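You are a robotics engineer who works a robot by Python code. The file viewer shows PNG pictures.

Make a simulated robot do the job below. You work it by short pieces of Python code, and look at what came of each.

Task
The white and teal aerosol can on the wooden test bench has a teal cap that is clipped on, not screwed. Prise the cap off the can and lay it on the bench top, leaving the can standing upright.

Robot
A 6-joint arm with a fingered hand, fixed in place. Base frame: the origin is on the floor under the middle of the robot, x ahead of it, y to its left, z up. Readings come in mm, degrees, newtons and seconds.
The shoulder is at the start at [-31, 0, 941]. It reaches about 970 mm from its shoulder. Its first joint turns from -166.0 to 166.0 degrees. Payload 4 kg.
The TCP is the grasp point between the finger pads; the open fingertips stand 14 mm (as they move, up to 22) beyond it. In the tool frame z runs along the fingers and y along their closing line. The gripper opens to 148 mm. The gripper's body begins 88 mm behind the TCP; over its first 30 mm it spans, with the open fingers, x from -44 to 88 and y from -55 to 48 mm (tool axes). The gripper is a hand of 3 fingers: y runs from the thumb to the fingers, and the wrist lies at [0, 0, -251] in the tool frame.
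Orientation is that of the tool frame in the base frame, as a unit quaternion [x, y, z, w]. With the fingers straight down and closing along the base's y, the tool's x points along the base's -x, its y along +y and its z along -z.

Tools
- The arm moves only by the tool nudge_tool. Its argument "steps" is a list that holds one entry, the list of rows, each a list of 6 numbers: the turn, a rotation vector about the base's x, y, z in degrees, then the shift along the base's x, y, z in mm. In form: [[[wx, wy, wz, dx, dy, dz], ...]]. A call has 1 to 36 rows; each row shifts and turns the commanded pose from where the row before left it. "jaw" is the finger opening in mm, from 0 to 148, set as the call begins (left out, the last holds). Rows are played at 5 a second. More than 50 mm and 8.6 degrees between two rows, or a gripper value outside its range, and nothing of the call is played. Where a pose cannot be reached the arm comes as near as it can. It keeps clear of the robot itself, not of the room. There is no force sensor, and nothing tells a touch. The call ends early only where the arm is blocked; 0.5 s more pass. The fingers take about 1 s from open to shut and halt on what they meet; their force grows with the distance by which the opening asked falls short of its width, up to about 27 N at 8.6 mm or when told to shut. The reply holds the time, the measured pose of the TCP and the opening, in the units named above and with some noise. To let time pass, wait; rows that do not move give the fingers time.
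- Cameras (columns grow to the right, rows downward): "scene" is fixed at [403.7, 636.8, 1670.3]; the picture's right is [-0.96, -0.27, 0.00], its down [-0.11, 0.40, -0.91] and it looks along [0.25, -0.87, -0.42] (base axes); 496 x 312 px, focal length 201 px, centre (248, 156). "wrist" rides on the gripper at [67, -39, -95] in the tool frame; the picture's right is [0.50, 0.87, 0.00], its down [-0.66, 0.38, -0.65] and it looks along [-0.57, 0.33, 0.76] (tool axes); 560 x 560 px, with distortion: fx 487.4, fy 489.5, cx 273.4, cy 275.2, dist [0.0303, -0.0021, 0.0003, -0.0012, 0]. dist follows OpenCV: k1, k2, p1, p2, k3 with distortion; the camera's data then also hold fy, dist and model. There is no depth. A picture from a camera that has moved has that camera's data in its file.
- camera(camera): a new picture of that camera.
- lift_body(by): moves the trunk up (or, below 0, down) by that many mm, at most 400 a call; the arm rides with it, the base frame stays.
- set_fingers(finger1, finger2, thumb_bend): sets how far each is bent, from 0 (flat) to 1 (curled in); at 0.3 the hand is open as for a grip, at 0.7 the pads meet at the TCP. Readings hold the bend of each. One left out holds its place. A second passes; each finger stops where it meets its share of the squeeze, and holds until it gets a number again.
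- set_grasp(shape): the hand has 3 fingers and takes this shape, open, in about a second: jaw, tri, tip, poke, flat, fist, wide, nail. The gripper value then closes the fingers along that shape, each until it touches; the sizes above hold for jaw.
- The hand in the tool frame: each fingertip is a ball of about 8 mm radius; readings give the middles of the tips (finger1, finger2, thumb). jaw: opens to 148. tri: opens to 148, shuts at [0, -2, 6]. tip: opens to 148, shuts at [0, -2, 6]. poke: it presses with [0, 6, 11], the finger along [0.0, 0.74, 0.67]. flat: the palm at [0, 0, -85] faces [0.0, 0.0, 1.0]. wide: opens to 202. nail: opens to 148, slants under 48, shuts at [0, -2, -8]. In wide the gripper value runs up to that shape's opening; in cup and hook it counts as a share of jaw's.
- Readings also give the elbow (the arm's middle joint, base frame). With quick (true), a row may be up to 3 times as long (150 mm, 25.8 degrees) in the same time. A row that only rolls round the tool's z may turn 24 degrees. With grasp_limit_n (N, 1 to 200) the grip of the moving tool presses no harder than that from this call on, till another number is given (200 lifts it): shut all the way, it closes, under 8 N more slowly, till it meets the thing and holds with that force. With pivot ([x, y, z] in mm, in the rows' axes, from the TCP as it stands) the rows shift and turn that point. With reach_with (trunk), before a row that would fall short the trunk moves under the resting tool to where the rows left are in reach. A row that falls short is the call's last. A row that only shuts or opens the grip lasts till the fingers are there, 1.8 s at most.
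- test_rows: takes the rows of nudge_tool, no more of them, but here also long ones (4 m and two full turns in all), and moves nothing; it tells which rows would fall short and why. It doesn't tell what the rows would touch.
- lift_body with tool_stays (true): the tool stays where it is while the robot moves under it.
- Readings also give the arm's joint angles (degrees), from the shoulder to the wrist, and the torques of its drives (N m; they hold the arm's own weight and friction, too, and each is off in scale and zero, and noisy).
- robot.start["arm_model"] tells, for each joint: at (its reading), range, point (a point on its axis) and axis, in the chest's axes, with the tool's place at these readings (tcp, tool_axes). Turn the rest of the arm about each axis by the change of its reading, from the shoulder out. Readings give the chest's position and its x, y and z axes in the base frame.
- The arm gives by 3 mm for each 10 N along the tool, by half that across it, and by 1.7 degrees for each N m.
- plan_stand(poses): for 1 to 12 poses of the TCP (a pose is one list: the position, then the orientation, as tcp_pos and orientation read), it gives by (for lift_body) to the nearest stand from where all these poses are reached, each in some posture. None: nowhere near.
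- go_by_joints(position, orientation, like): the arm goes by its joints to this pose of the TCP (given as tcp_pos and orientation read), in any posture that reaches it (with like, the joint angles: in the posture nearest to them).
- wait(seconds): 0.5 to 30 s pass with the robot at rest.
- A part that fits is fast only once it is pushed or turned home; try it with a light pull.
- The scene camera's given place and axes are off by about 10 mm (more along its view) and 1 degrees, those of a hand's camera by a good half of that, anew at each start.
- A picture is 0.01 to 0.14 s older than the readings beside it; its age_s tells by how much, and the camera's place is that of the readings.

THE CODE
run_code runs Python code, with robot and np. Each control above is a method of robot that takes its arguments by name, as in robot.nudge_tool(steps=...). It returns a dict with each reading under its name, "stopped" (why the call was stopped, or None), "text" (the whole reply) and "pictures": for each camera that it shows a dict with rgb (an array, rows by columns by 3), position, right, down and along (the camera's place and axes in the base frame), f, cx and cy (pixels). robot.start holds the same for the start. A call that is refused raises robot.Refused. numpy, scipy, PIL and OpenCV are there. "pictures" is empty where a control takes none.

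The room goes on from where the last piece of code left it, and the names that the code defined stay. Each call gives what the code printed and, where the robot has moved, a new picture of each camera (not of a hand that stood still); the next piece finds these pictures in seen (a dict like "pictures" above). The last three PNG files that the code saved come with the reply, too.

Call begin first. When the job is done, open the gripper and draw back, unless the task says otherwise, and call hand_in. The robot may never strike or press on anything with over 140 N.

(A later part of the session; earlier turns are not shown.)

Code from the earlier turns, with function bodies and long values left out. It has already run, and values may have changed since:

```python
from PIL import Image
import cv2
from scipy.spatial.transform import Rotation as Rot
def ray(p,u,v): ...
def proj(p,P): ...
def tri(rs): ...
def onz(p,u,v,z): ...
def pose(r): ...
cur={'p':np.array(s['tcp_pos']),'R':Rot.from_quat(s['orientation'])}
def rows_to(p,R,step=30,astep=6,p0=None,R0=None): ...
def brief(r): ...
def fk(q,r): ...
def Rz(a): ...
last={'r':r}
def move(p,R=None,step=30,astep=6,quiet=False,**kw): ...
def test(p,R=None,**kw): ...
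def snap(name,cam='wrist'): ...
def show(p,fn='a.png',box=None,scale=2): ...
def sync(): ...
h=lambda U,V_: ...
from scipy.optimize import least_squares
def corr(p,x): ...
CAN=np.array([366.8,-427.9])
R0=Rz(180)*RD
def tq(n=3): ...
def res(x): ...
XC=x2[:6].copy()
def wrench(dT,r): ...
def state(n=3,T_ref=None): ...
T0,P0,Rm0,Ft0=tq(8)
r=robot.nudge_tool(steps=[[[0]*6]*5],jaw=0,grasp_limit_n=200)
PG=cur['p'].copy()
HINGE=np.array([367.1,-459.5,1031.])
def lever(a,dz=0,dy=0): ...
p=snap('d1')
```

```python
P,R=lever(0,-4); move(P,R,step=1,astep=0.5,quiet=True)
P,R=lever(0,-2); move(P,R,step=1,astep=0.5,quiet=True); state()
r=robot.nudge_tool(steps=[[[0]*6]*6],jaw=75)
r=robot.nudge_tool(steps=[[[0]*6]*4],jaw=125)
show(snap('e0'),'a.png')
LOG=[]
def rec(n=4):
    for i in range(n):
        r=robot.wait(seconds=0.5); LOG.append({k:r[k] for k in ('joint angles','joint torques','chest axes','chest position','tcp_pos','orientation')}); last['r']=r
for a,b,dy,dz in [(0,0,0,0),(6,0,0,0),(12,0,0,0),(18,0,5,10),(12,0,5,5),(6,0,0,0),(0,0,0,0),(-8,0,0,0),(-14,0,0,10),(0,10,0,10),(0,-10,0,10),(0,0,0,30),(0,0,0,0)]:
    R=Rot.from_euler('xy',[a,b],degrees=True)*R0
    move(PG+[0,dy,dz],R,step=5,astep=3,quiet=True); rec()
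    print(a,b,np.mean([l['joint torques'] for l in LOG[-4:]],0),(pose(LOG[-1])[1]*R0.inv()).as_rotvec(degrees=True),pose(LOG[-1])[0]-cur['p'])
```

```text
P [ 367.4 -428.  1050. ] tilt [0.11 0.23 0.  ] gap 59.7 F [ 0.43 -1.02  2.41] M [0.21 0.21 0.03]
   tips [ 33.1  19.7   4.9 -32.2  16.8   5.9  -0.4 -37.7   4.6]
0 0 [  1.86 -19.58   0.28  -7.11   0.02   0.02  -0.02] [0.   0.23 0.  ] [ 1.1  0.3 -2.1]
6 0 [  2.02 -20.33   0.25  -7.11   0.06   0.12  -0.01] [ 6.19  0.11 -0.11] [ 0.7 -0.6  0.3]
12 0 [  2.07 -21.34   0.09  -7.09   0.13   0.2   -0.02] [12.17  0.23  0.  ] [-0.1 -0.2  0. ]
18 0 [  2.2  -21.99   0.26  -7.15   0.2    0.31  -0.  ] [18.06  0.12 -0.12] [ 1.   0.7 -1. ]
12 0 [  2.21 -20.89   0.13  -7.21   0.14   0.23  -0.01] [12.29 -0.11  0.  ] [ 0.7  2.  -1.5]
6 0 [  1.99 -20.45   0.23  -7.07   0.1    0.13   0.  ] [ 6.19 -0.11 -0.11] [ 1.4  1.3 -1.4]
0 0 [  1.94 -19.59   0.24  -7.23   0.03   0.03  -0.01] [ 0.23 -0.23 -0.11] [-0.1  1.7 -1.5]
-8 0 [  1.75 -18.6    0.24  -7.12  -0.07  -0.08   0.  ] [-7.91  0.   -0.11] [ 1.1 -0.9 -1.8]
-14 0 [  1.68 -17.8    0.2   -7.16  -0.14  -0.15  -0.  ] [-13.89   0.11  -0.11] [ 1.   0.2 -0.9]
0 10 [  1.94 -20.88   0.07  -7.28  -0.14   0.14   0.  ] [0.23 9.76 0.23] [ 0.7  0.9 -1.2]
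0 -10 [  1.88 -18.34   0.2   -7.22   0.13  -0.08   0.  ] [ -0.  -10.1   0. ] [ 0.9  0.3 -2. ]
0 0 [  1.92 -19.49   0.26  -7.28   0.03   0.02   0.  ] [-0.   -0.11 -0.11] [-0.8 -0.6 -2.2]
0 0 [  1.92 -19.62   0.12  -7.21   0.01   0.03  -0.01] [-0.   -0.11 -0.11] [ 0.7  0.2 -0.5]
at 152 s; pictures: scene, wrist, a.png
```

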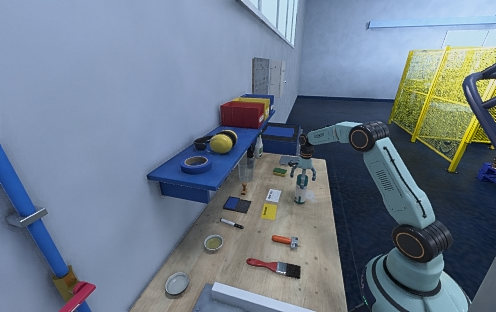

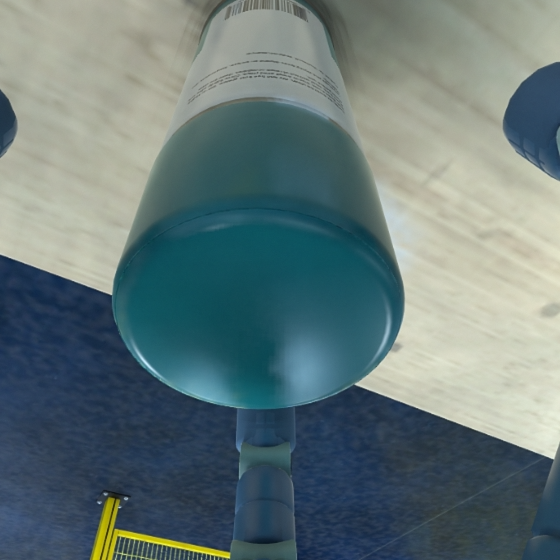

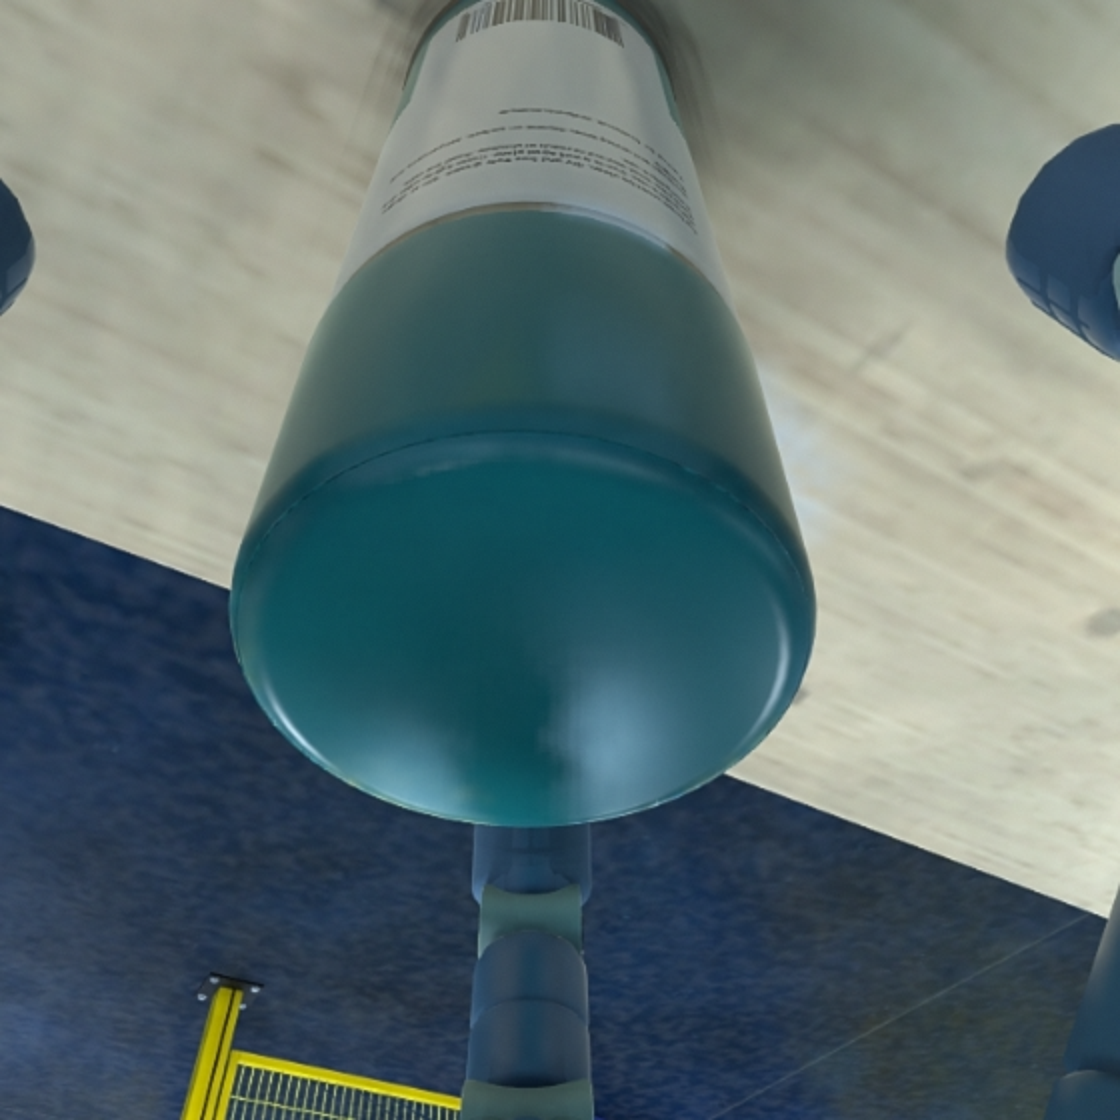

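```python
IDX=[0,1,3,4,5,6]
def feats(r):
    p,R,pts,ax=fk(r['joint angles'],r); out={}
    for i in IDX:
        L=[pts[3],pts[5],p] if i<3 else ([pts[5],p] if i==3 else [p])
        out[i]=np.array([1.]+[np.cross(ax[i],(q-pts[i])/1000)[2] for q in L])
    return out
GM={}
for i in IDX:
    A=np.array([feats(l)[i] for l in LOG]);b=np.array([l['joint torques'][i] for l in LOG])
    if i==6: GM[i]=np.r_[b.mean(),0]; continue
    pri={0:[0,10,15,4],1:[0,10,15,4],3:[0,15,4],4:[0,5],5:[0,5]}[i]; pri=np.array(pri,float)
    lam=np.diag([0.01]+[0.02]*(A.shape[1]-1))
    GM[i]=pri+np.linalg.lstsq(np.vstack([A,lam]),np.r_[b-A@pri,np.zeros(len(pri))],rcond=None)[0]
    print(i,GM[i],np.std(b-A@GM[i]))
def grav(r):
    f=feats(r);t=np.zeros(7)
    for i in IDX:t[i]=f[i]@GM[i]
    return t
# label tracker
ref=snap('ref'); refc=corr(ref,XC)
def gray(p): return cv2.cvtColor(p['rgb'],cv2.COLOR_RGB2GRAY)
def fitcircle(p,pts,z,rad=31.6):
    c=corr(p,XC);Q=np.array([onz(c,*u,z)[:2] for u in pts])
    return least_squares(lambda x:np.linalg.norm(Q-x,axis=1)-rad,Q.mean(0)*0+CAN).x
show(ref,'a.png',(140,0,400,160),5)
print(ref['position'])
```

```text
0 [ 0.38 15.53 23.16  3.07] 0.1154822198746808
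1 [ 4.31 17.03 29.62  4.63] 0.1633967058424433
3 [-1.13 14.46  4.16] 0.135086685839922
4 [0.01 4.35] 0.02206982347101607
5 [0.02 4.36] 0.023424633264377184
[ 434.4 -389.6 1144.9]
at 152 s; pictures: a.png
```

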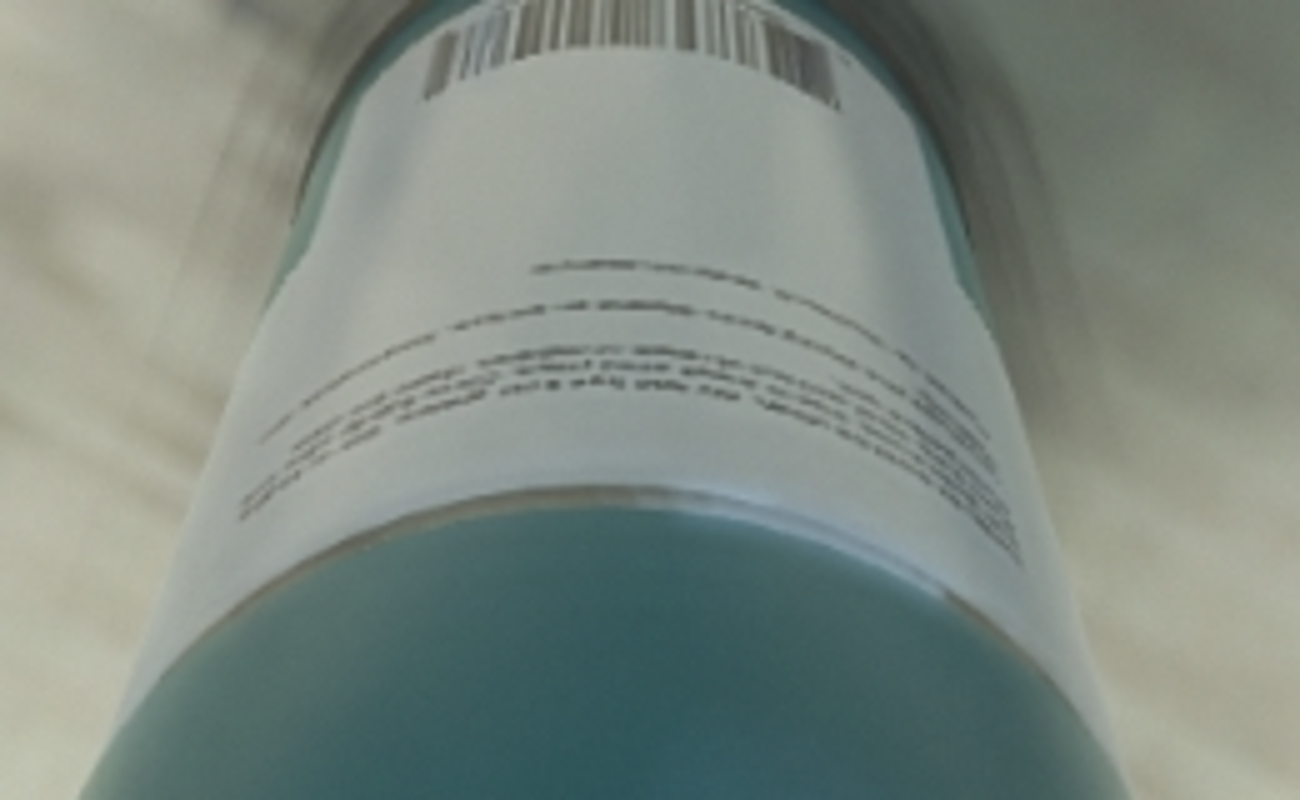

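```python
ZT,ZS,ZTOP,RAD=903.,1030.2,1075.5,31.7
def overlay(p,fn='a.png',c=None,scale=2):
    c=CAN if c is None else c
    cam=corr(p,XC) if 'dist' in p else p
    im=cv2.resize(p['rgb'],None,fx=scale,fy=scale,interpolation=cv2.INTER_CUBIC)
    t=np.linspace(0,2*np.pi,60)
    for z,rr in ((ZT+1,32.2),(ZS,RAD),(ZTOP-3,RAD-1)):
        uv=proj(cam,np.c_[c[0]+rr*np.cos(t),c[1]+rr*np.sin(t),np.full(60,z)])
        for u,v in uv:
            if abs(u)<2000 and abs(v)<2000: cv2.circle(im,(int((u+.5)*scale),int((v+.5)*scale)),1,(255,0,0),-1)
    Image.fromarray(im).save(fn)
def state(n=4,tag=''):
    W=[];P=[];Q=[]
    for i in range(n):
        r=robot.wait(seconds=0.5);last['r']=r
        W.append(wrench(np.array(r['joint torques'])-grav(r),r));P.append(r['tcp_pos']);Q.append(r['orientation'])
    w=np.mean(W,0);P=np.mean(P,0);R=Rot.from_quat(Q).mean()
    Ms=w[3:]+np.cross((P-np.r_[CAN,ZS])/1000,w[:3])
    print(tag,'P',P,'tilt',(R*R0.inv()).as_rotvec(degrees=True),'gap',r['finger_gap'],'F',w[:3],'Mseam',Ms,'tips',np.ravel(r['fingertips']))
    return w,Ms
PG=PG+[-0.5,0,-1]
move(PG,R0,step=2,quiet=True); state()
robot.nudge_tool(steps=[[[0]*6]*4],jaw=78)
robot.nudge_tool(steps=[[[0]*6]*8],jaw=0,grasp_limit_n=4)
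robot.nudge_tool(steps=[[[0]*6]*5],jaw=0,grasp_limit_n=200);state()
for dz in (-2,-4,-6):
    move(PG+[0,0,dz],step=1,quiet=True); state(tag='dz%d'%dz)
overlay(snap('f0'),'a.png')
for a in (1.5,3,4.5,6):
    P,R=lever(a,-6); move(P,R,step=1,astep=0.5,quiet=True); w,Ms=state(tag='a%.1f'%a)
overlay(snap('f1'),'b.png')
```

```text
P [ 366.7 -429.3 1049. ] tilt [-0.   -0.11 -0.11] gap 125.2 F [-0.15  0.36 -0.14] Mseam [-0.1  -0.06 -0.  ] tips [ 61.3  35.4   6.2 -60.7  34.3   5.7   0.2 -70.8   5.9]
 P [ 366.75 -429.2  1049.8 ] tilt [-0.   -0.11 -0.11] gap 59.5 F [ 0.32 -0.22 -2.97] Mseam [ 0.07  0.1  -0.  ] tips [ 33.5  18.7   6.7 -31.1  17.6   5.7   0.2 -37.5   4.9]
dz-2 P [ 366.5 -428.7 1049.4] tilt [-0.03 -0.11 -0.11] gap 59.5 F [ 0.24 -0.91  2.28] Mseam [-0.05 -0.04 -0.01] tips [ 33.5  18.7   6.7 -31.1  17.6   5.7   0.2 -37.5   4.9]
dz-4 P [ 366.9  -428.7  1048.97] tilt [-0.23 -0.34 -0.23] gap 59.7 F [ 0.89 -1.68  5.  ] Mseam [-0.    0.05 -0.01] tips [ 32.4  18.3   5.  -31.4  16.6   5.6   0.2 -37.5   4.9]
dz-6 P [ 366.9  -428.98 1048.6 ] tilt [-0.   -0.23 -0.11] gap 60.0 F [ 0.41 -0.76  9.3 ] Mseam [-0.05 -0.11 -0.  ] tips [ 32.4  18.3   5.  -31.4  16.6   5.6   0.2 -37.5   4.9]
a1.5 P [ 366.8  -428.32 1048.7 ] tilt [ 1.2  -0.   -0.11] gap 60.0 F [ 1.24 -2.79  5.53] Mseam [-0.14  0.08  0.01] tips [ 32.4  18.3   5.  -31.4  16.6   5.6  -0.4 -38.2   4.7]
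a3.0 P [ 366.8  -429.2  1048.38] tilt [2.41 0.11 0.03] gap 59.8 F [-0.02 -0.66  2.99] Mseam [-0.45 -0.13  0.01] tips [ 33.1  17.7   5.3 -30.8  16.4   5.3   0.6 -38.    6.2]
a4.5 P [ 367.23 -431.12 1050.8 ] tilt [ 3.9  -0.   -0.09] gap 59.8 F [-0.41 -2.02  3.1 ] Mseam [-0.52  0.03 -0.04] tips [ 33.1  17.7   5.3 -31.2  17.2   4.8   0.6 -38.    6.2]
a6.0 P [ 366.7  -431.82 1051.3 ] tilt [ 5.04 -0.   -0.23] gap 59.9 F [ 0.74 -2.49  2.48] Mseam [-0.43  0.09  0.02] tips [ 33.1  17.7   5.3 -31.2  17.2   4.8   0.6 -38.    6.2]
at 184 s; pictures: scene, wrist, a.png, b.png
```

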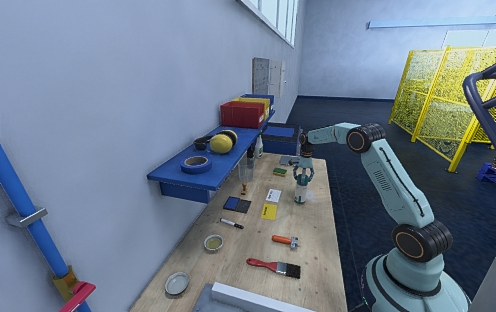

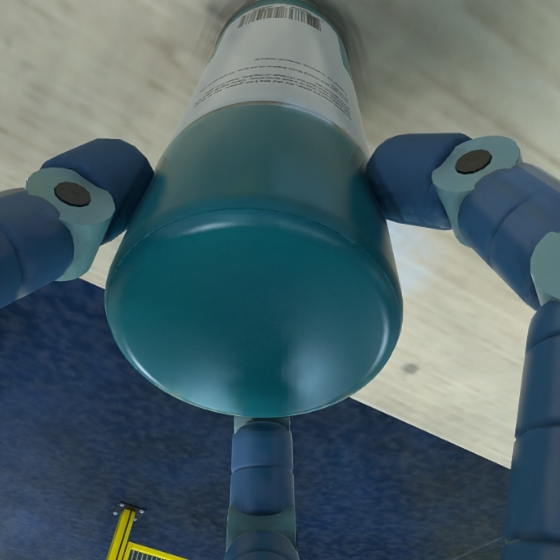

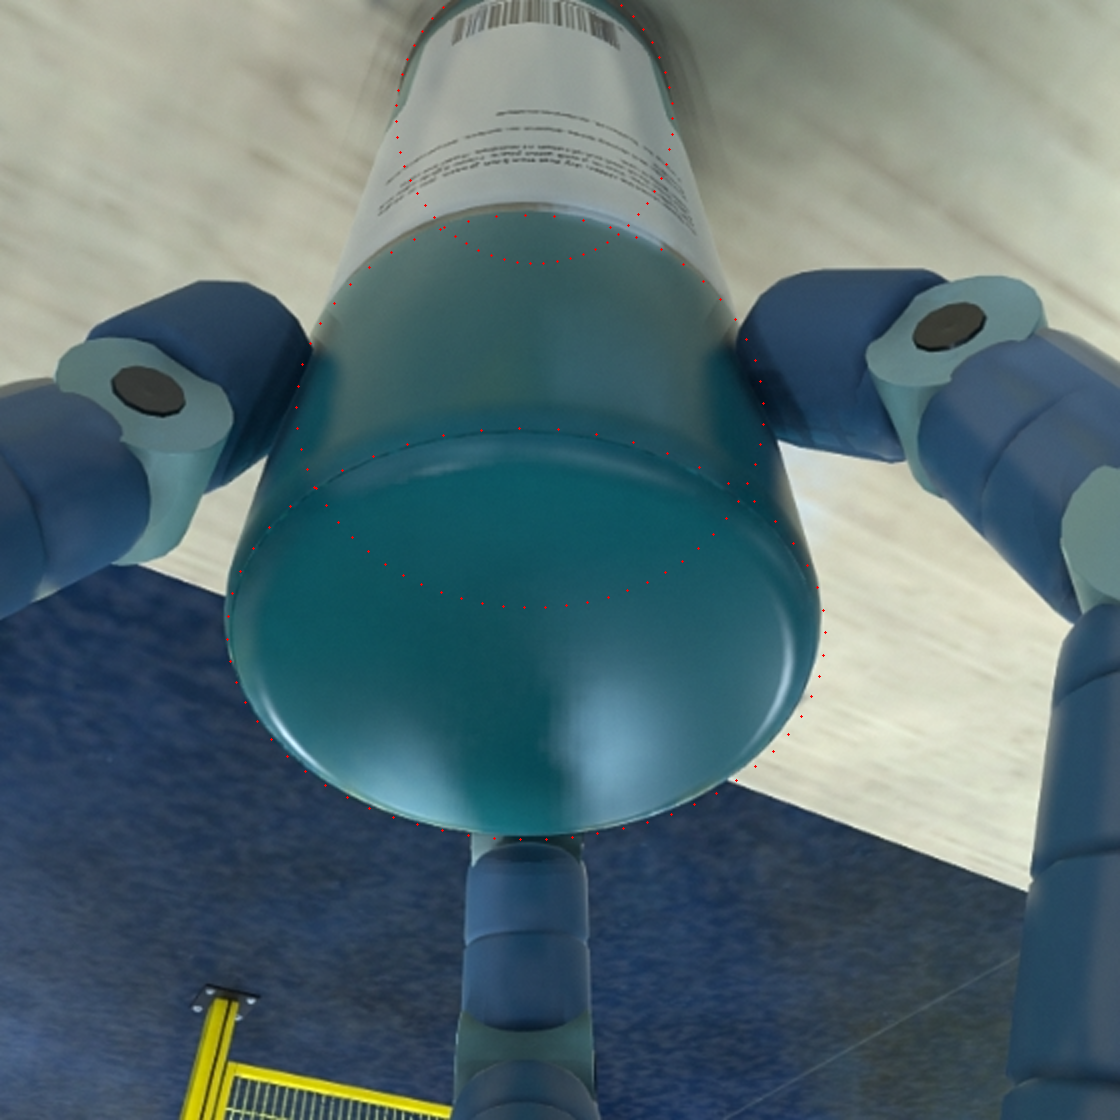

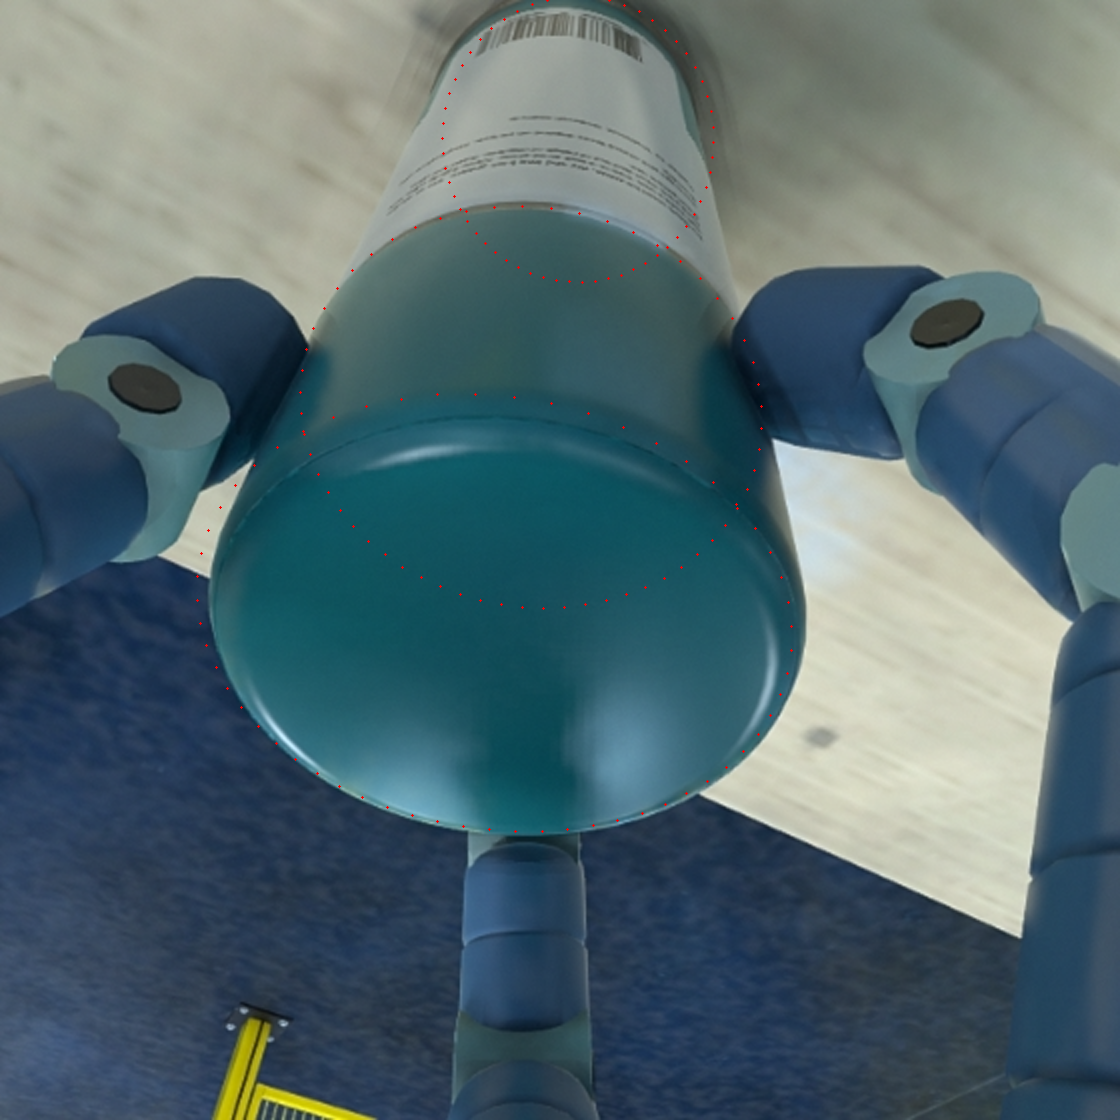

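```python
for a,dz in ((6,-8),(6,-10),(7,-11.5),(8,-13)):
    P,R=lever(a,dz); move(P,R,step=0.7,astep=0.5,quiet=True); w,Ms=state(tag='a%.1f dz%.1f'%(a,dz))
    if abs(Ms[0])<0.2: break
overlay(snap('f2'),'a.png')
```

```text
off by 4.244997452596596
a6.0 dz-8.0 P [ 367.05 -431.9  1051.1 ] tilt [ 5.16 -0.11 -0.23] gap 59.9 F [-0.24 -0.47  6.98] Mseam [-0.66 -0.1  -0.01] tips [ 33.1  17.7   5.3 -31.2  17.2   4.8   0.6 -38.    6.2]
a6.0 dz-10.0 P [ 365.3 -430.6 1048.8] tilt [ 4.93 -0.23 -0.23] gap 59.9 F [ 0.12 -0.52 11.04] Mseam [-0.56 -0.06  0.  ] tips [ 33.1  17.7   5.3 -31.2  17.2   4.8   0.6 -38.    6.2]
off by 4.694967370900009
a7.0 dz-11.5 P [ 366.1  -431.92 1048.58] tilt [ 6.42 -0.17 -0.23] gap 61.0 F [-0.13 -0.97 13.96] Mseam [-0.68 -0.07 -0.  ] tips [ 33.6  17.4   5.  -31.   15.8   4.4   0.  -38.7   5.4]
off by 5.952671084533454
a8.0 dz-13.0 P [ 367.5 -431.2 1049. ] tilt [ 6.77 -0.11 -0.11] gap 61.0 F [-0.15 -1.31 14.41] Mseam [-0.58  0.06 -0.02] tips [ 33.6  17.4   5.  -31.3  15.8   3.7   0.  -38.7   5.4]
at 195 s; pictures: scene, wrist, a.png
```

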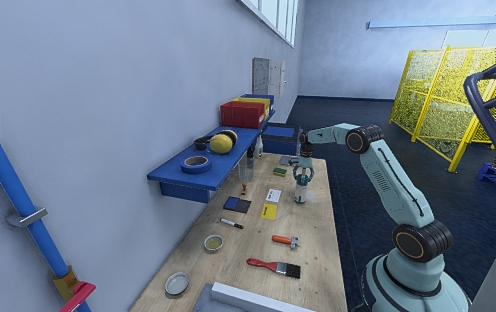

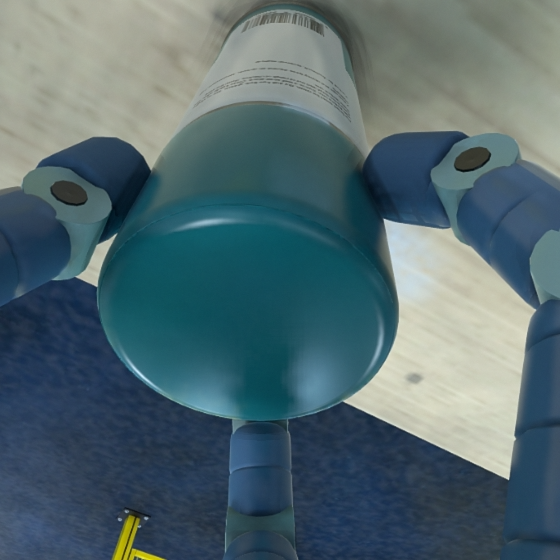

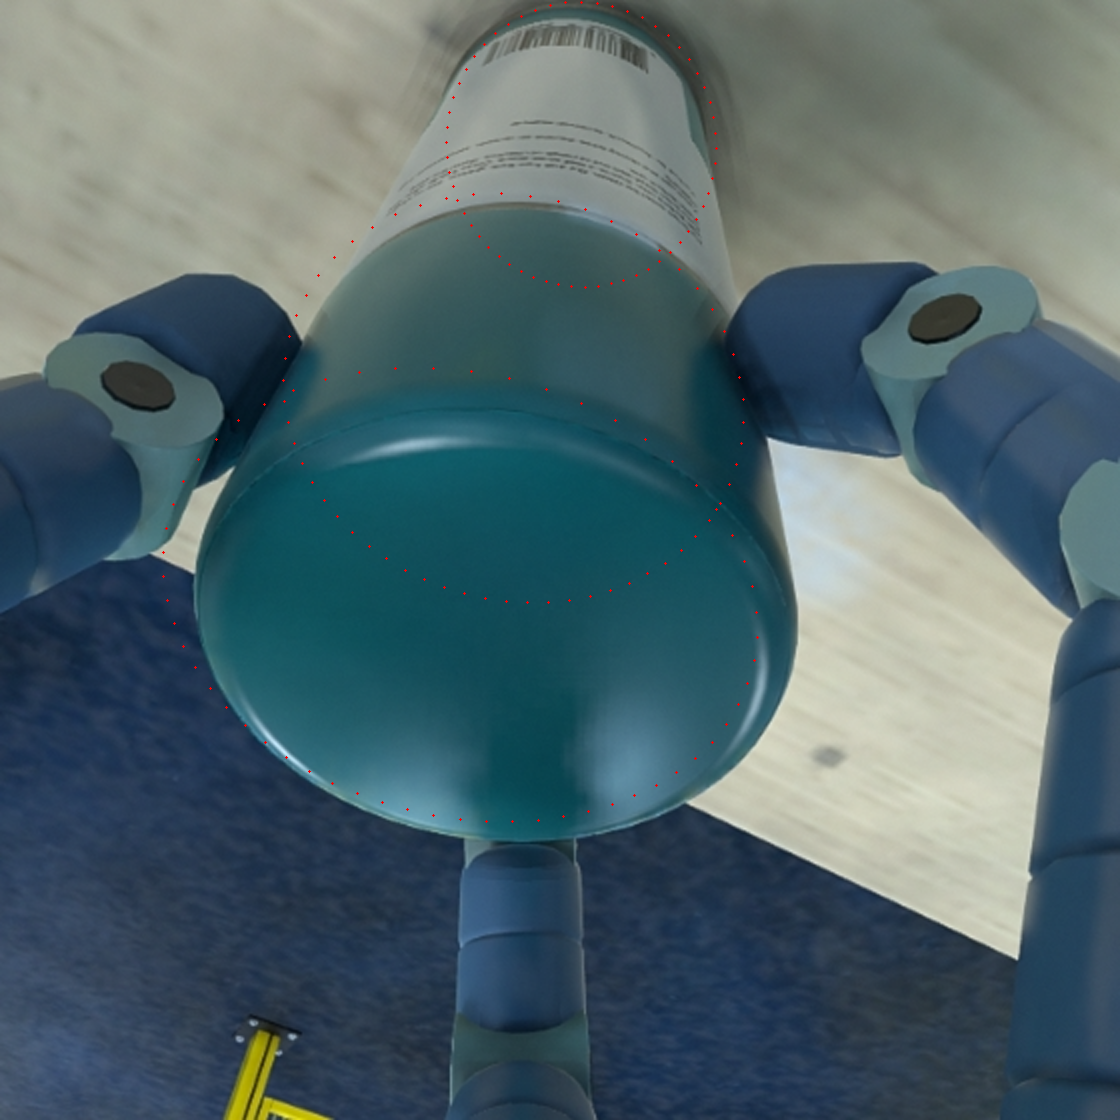

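```python
P,R=lever(4,-8); move(P,R,step=1,astep=0.7,quiet=True); state(2)
P,R=lever(2,-5); move(P,R,step=1,astep=0.7,quiet=True); state(2)
def release(g=110):
    robot.nudge_tool(steps=[[[0]*6]*4],jaw=0,grasp_limit_n=8)
    robot.nudge_tool(steps=[[[0]*6]*4],jaw=0,grasp_limit_n=2)
    robot.nudge_tool(steps=[[[0]*6]*5],jaw=72,grasp_limit_n=200)
    robot.nudge_tool(steps=[[[0]*6]*4],jaw=g)
release()
move(PG+[0,0,10],R0,step=3,astep=1,quiet=True);state()
overlay(snap('f3'),'a.png')
```

```text
P [ 365.8 -428.5 1049.6] tilt [ 3.67 -0.34 -0.11] gap 60.8 F [-0.34  0.42  7.51] Mseam [-0.51 -0.1  -0.02] tips [ 33.6  17.4   5.  -30.9  17.1   5.5  -0.1 -39.9   4.9]
 P [ 367.1 -426.8 1049.6] tilt [ 2.06 -0.23 -0.06] gap 60.8 F [ 0.91 -1.36  3.71] Mseam [0.35 0.36 0.02] tips [ 33.1  17.7   5.2 -32.3  16.2   4.8  -0.4 -38.    5.7]
 P [ 365.8 -426.4 1062. ] tilt [ 0.34  0.23 -0.11] gap 107.2 F [ 0.15 -0.12  0.05] Mseam [ 0.04  0.05 -0.  ] tips [ 54.9  31.5   6.8 -54.2  31.1   5.9   0.  -62.7   5.4]
at 209 s; pictures: scene, wrist, a.png
```

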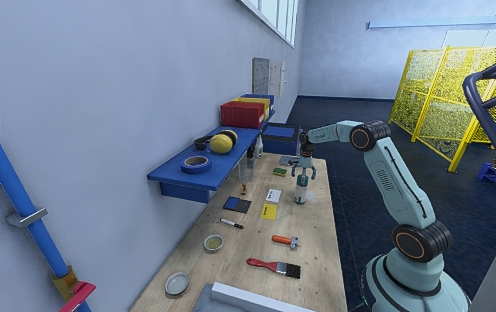

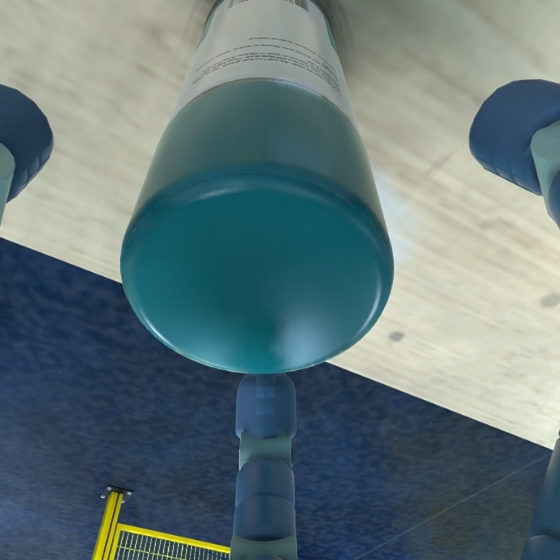

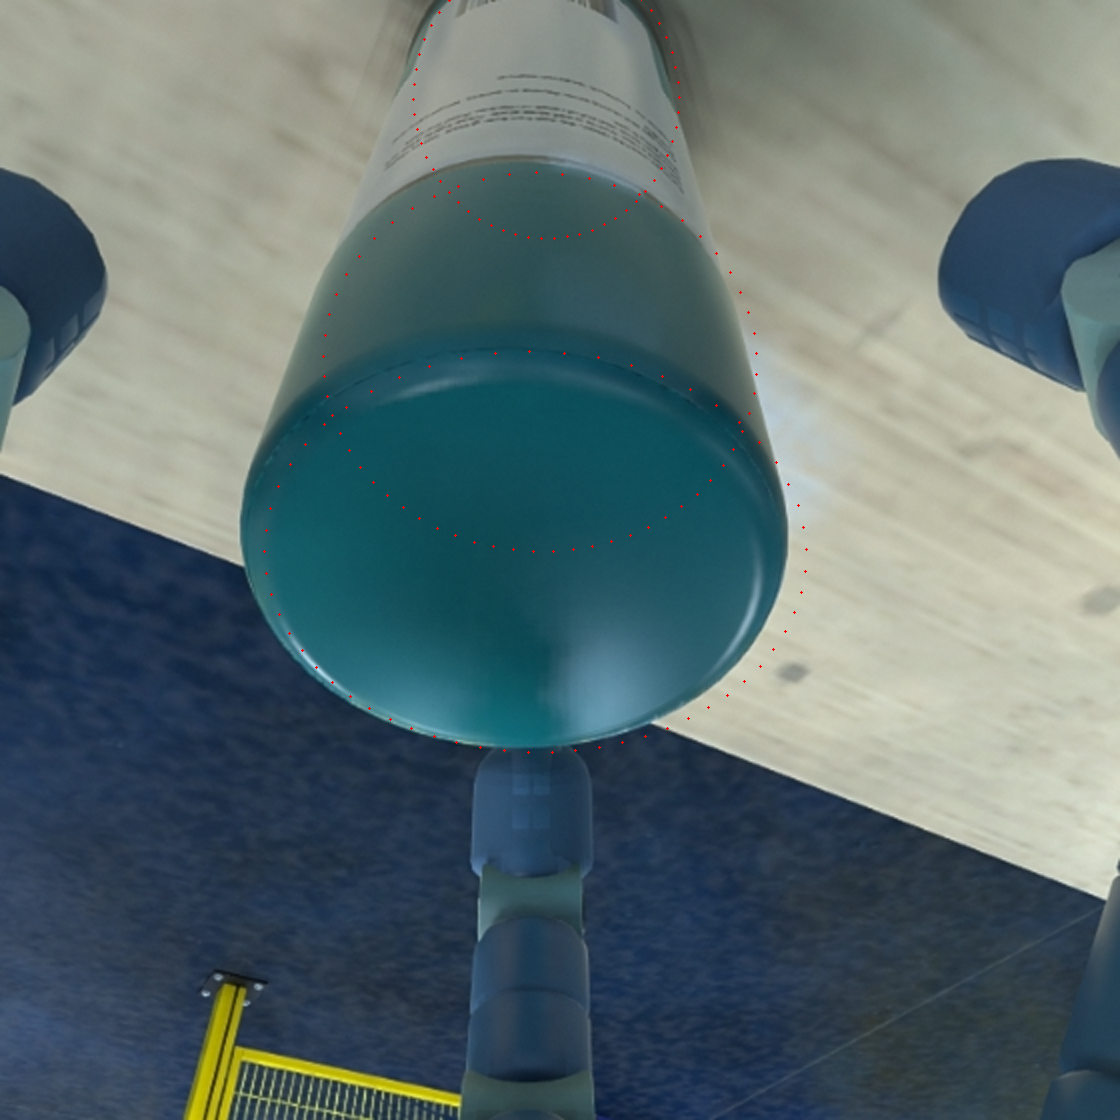

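```python
CAN=np.array([366.7,-425.3])
def grip():
    robot.nudge_tool(steps=[[[0]*6]*4],jaw=78)
    robot.nudge_tool(steps=[[[0]*6]*8],jaw=0,grasp_limit_n=4)
    robot.nudge_tool(steps=[[[0]*6]*4],jaw=0,grasp_limit_n=200)
PG=np.r_[CAN+[0,0],1061.]
move(PG,R0,step=2,quiet=True)
grip();state()
PIV=PG-[0,0,6]
L={'a':0.,'dz':0.,'dy':0.}
def lev_pose():
    Rr=Rot.from_euler('x',L['a'],degrees=True)
    return PIV+Rr.apply(PG-PIV)+[0,L['dy'],L['dz']],Rr*R0
def rd(r):
    w=wrench(np.array(r['joint torques'])-grav(r),r);P,R=pose(r)
    Ms=w[3:]+np.cross((P-np.r_[CAN,ZS])/1000,w[:3])
    return w,Ms,P,R
def lev_step(da,ddz,ddy=0,n=2):
    L['a']+=da;L['dz']+=ddz;L['dy']+=ddy
    P,R=lev_pose()
    rows=rows_to(P,R,step=100,astep=100); row=[v/n for v in rows[0]]
    r=robot.nudge_tool(steps=[[row]*n]);last['r']=r
    cur['p'],cur['R']=P,R
    if r['stopped'] or 'out of reach' in r['text']: print(r['text']); raise RuntimeError('stop')
    w,Ms,Pm,Rm=rd(r)
    tl=(Rm*R0.inv()).as_rotvec(degrees=True)
    print('t%.1f a%.1f dz%.1f'%(r['time'],L['a'],L['dz']),'P',Pm,'tilt',tl,'F',w[:3],'Ms',Ms[:2],'gap',r['finger_gap'],np.ravel(r['fingertips']))
    return w,Ms
w,Ms=lev_step(0,-3);w,Ms=lev_step(0,-1.5)
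ims=[];Mpk=0
for i in range(9):
    tgt=max(6,min(12,abs(Ms[0])/0.07-2))
    w,Ms=lev_step(1.5,float(np.clip((w[2]-tgt)*0.35,-1.5,1.5)))
    p=snap('g%d'%i);ims.append(p['rgb'][:440,60:480])
    Mpk=max(Mpk,-Ms[0])
    if Mpk>0.5 and -Ms[0]<0.35*Mpk: print('drop');break
while len(ims)%3: ims.append(ims[-1]*0)
Image.fromarray(np.vstack([np.hstack(ims[i:i+3]) for i in range(0,len(ims),3)])).save('b.png')
overlay(p,'a.png')
```

```text
P [ 367.5 -423.2 1061.4] tilt [ 0.34  0.23 -0.11] gap 59.0 F [-0.34  0.39 -1.46] Mseam [-0.08 -0.1   0.02] tips [ 33.1  19.4   6.1 -32.3  18.6   5.6   0.5 -35.7   5.7]
t217.7 a0.0 dz-3.0 P [ 366.2 -423.7 1059.3] tilt [ 0.34  0.23 -0.11] F [-2.18  0.88  3.95] Ms [-0.27 -0.32] gap 59.4 [ 33.1  19.4   6.1 -32.1  19.3   5.    0.5 -35.7   5.7]
t218.4 a0.0 dz-4.5 P [ 366.6 -423.9 1059.1] tilt [ 0.11  0.11 -0.23] F [-0.17  1.57  9.35] Ms [0.1  0.39] gap 59.7 [ 33.4  19.5   5.2 -32.1  19.3   5.    0.5 -35.7   5.7]
t219.0 a1.5 dz-3.3 P [ 366.7 -424.2 1059.4] tilt [ 1.26  0.23 -0.11] F [ 0.89 -2.62  6.79] Ms [0.96 0.46] gap 59.7 [ 33.4  19.5   5.2 -32.1  19.3   5.    0.5 -35.7   5.7]
t219.6 a3.0 dz-4.8 P [ 367.3 -425.2 1059.5] tilt [ 2.41 -0.11 -0.34] F [ 0.09 -1.73 11.54] Ms [0.52 0.13] gap 60.2 [ 33.7  18.8   4.  -30.5  17.1   4.2  -0.2 -37.    5.4]
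t220.5 a4.5 dz-3.3 P [ 366.9 -426.9 1058.7] tilt [ 3.9  -0.   -0.23] F [ 1.66 -3.28  6.06] Ms [0.19 0.52] gap 60.2 [ 33.7  18.8   4.  -30.5  17.1   4.2  -0.2 -37.    5.4]
t221.1 a6.0 dz-3.3 P [ 366.8 -427.  1058.5] tilt [ 4.81 -0.11 -0.23] F [ 1.69 -3.38  8.12] Ms [-0.12  0.49] gap 60.1 [ 33.2  18.9   5.4 -31.8  17.9   4.3  -0.2 -37.    5.4]
t222.0 a7.5 dz-2.6 P [ 367.4 -427.7 1059.1] tilt [ 6.07 -0.34 -0.11] F [-0.97 -1.14  5.91] Ms [-1.35 -0.22] gap 60.0 [ 33.   18.1   4.7 -32.2  18.1   3.3   0.1 -37.4   6.5]
t222.7 a9.0 dz-4.1 P [ 367.5 -427.9 1058.8] tilt [ 7.45 -0.23 -0.11] F [ 0.97 -3.74  8.85] Ms [-0.87  0.34] gap 60.1 [ 33.   18.1   4.7 -32.2  18.1   3.3   0.1 -37.4   6.5]
t223.3 a10.5 dz-4.6 P [ 367.1 -429.3 1059.1] tilt [ 8.6  -0.34 -0.23] F [ 1.12 -3.74  9.07] Ms [-1.22  0.23] gap 60.1 [ 33.   18.1   4.7 -32.2  18.1   3.3   0.1 -37.4   6.5]
t223.8 a12.0 dz-5.6 P [ 367.2 -430.6 1058.9] tilt [ 9.76 -0.34  0.11] F [ 1.62 -5.3  11.42] Ms [-0.92  0.37] gap 60.1 [ 32.7  17.9   3.6 -30.2  17.3   4.   -0.4 -38.4   6.6]
t224.6 a13.5 dz-5.5 P [ 367.  -430.4 1058.8] tilt [11.25 -0.46  0.11] F [ 2.38 -7.45 12.17] Ms [-0.49  0.57] gap 60.2 [ 32.6  17.4   4.3 -31.2  16.6   4.3  -0.4 -38.4   6.6]
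at 225 s; pictures: scene, wrist, b.png, a.png
```

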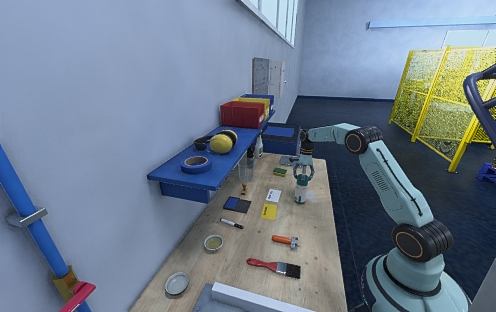

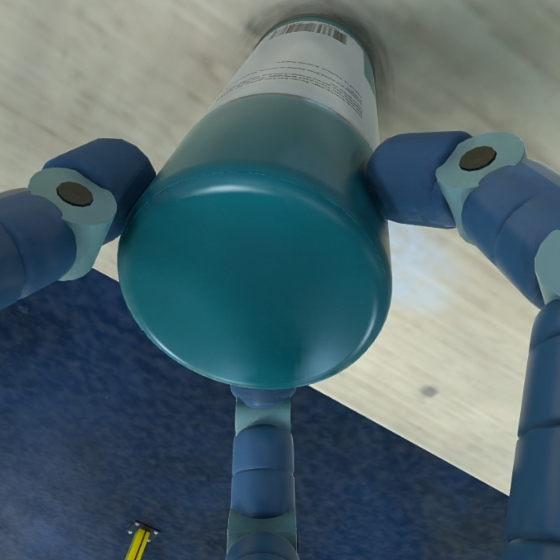

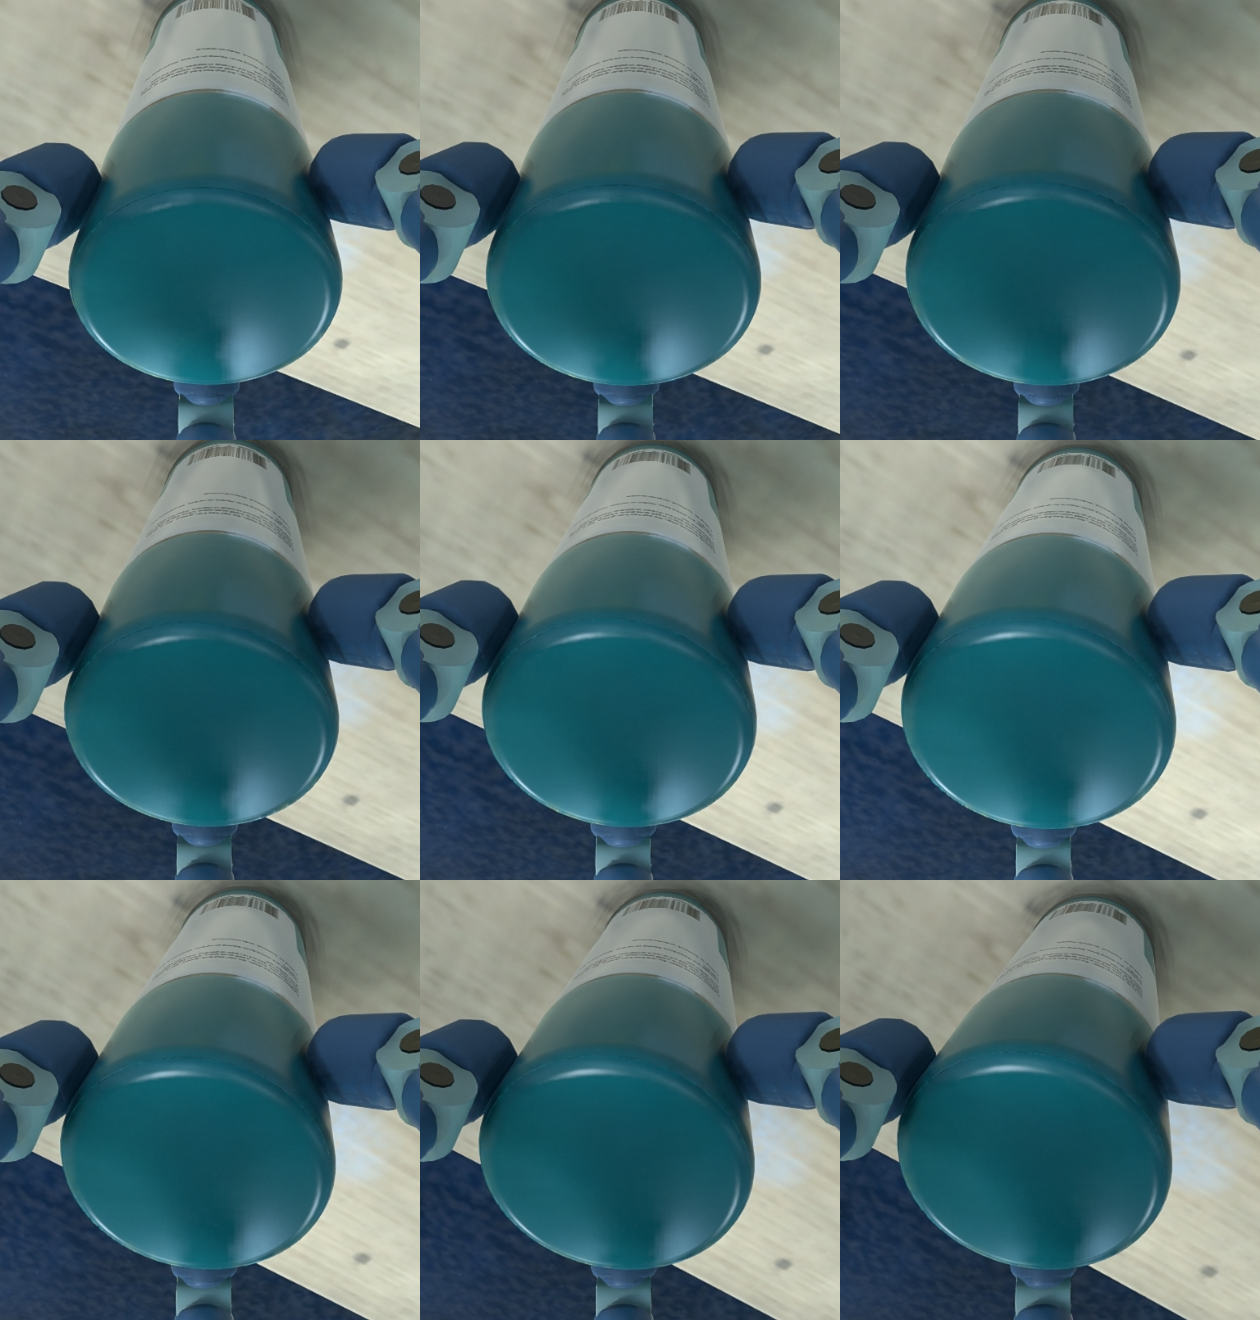

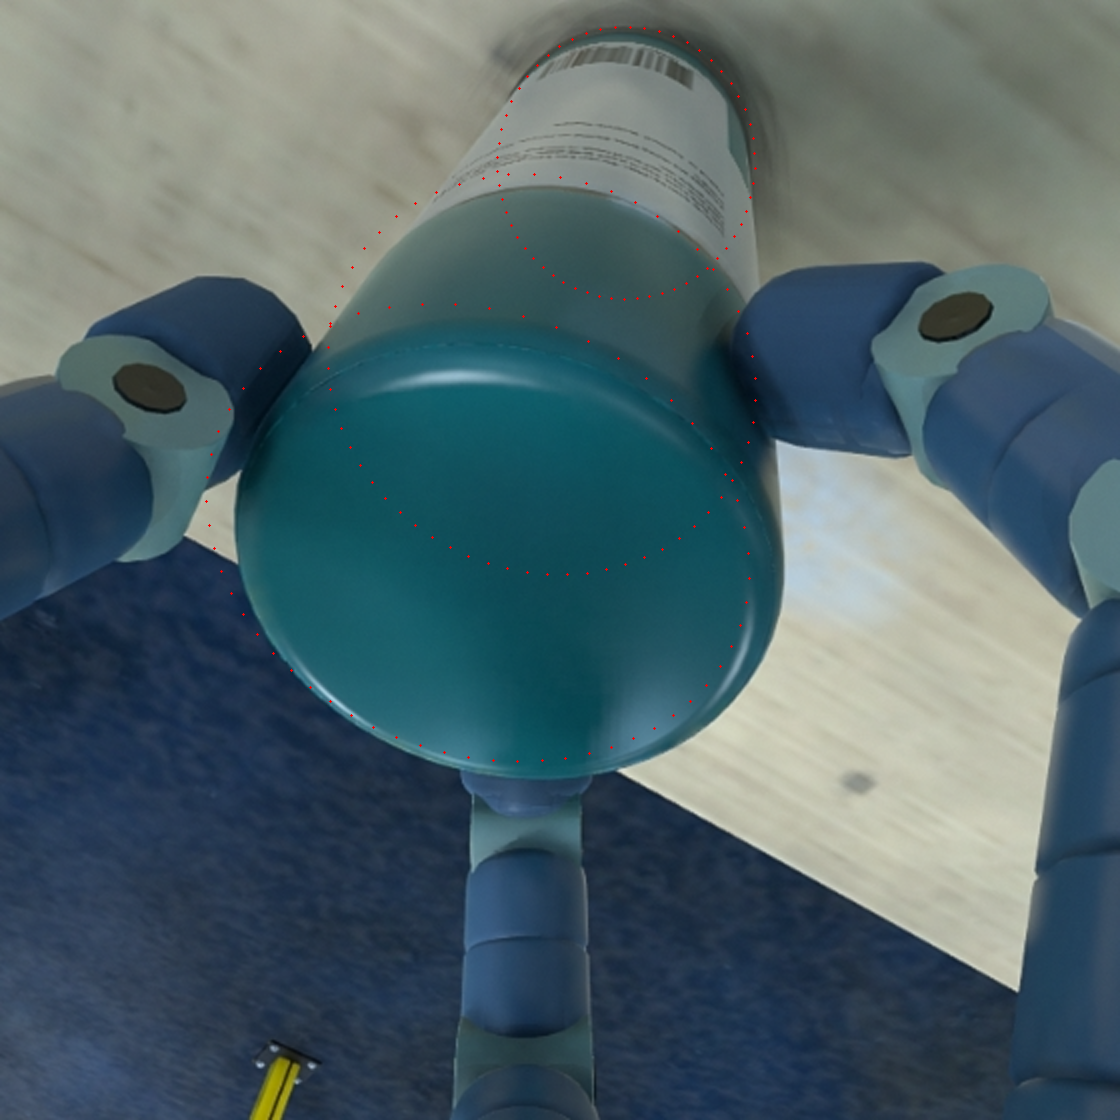

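```python
w,Ms=state(4)
ims=[]
for i in range(6):
    w,Ms=lev_step(1.5,float(np.clip((w[2]-12)*0.3,-1.2,1.2)),0.8)
    p=snap('h%d'%i);ims.append(p['rgb'][:440,60:480])
    lag=L['a']+0.34-(pose(last['r'])[1]*R0.inv()).as_rotvec(degrees=True)[0]
    if lag<1.5: print('drop');break
w,Ms=state(4)
while len(ims)%3: ims.append(ims[-1]*0)
Image.fromarray(np.vstack([np.hstack(ims[i:i+3]) for i in range(0,len(ims),3)])).save('b.png')
overlay(snap('h9'),'a.png')
```

```text
P [ 367.1 -430.3 1058.8] tilt [11.25 -0.46  0.14] gap 60.2 F [ 0.36 -4.68 11.78] Mseam [-1.26 -0.07 -0.01] tips [ 32.6  18.1   3.7 -32.5  16.7   3.5  -0.4 -38.4   6.6]
t227.6 a15.0 dz-5.6 P [ 367.3 -429.8 1060.6] tilt [12.63 -0.23  0.11] F [ 1.22 -5.64 11.52] Ms [-1.11  0.33] gap 60.6 [ 32.6  18.1   3.7 -32.5  16.7   3.5  -0.4 -38.4   6.6]
t228.2 a16.5 dz-5.7 P [ 367.9 -429.4 1059. ] tilt [14.25 -0.    0.  ] F [ 1.75 -6.77 13.33] Ms [-1.02  0.52] gap 60.6 [ 32.6  18.1   3.7 -32.5  16.7   3.5  -0.4 -38.4   6.6]
t228.9 a18.0 dz-5.3 P [ 367.4 -428.3 1058.9] tilt [15.51 -0.11  0.  ] F [-0.61 -5.42 11.58] Ms [-1.41 -0.3 ] gap 60.6 [ 32.6  18.1   3.7 -32.5  16.7   3.5  -0.4 -38.4   6.6]
t229.6 a19.5 dz-5.5 P [ 367.8 -427.7 1060.3] tilt [17.14 -0.35  0.12] F [ 1.52 -6.21 14.56] Ms [-1.28  0.27] gap 61.1 [ 32.6  18.1   3.7 -32.5  16.7   3.5  -0.4 -38.4   6.6]
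t230.5 a21.0 dz-4.7 P [ 365.9 -425.6 1061. ] tilt [19.   -0.23  0.  ] F [ 0.84 -3.98 13.49] Ms [-0.9   0.26] gap 61.6 [ 32.6  18.1   3.7 -32.2  17.7   3.7   0.9 -38.1   5.9]
t231.2 a22.5 dz-4.2 P [ 367.8 -427.1 1061. ] tilt [20.51 -0.23 -0.23] F [ 2.19 -9.5  14.4 ] Ms [-0.05  0.54] gap 61.5 [ 32.6  18.1   3.7 -32.2  17.7   3.7   0.2 -37.8   6.3]
 P [ 367.7  -426.85 1060.95] tilt [20.39 -0.35 -0.23] gap 61.5 F [ 0.27 -5.84 14.07] Mseam [-1.09  0.1   0.01] tips [ 32.6  18.1   3.7 -32.2  17.7   3.7   0.2 -37.8   6.3]
at 233 s; pictures: scene, wrist, b.png, a.png
```

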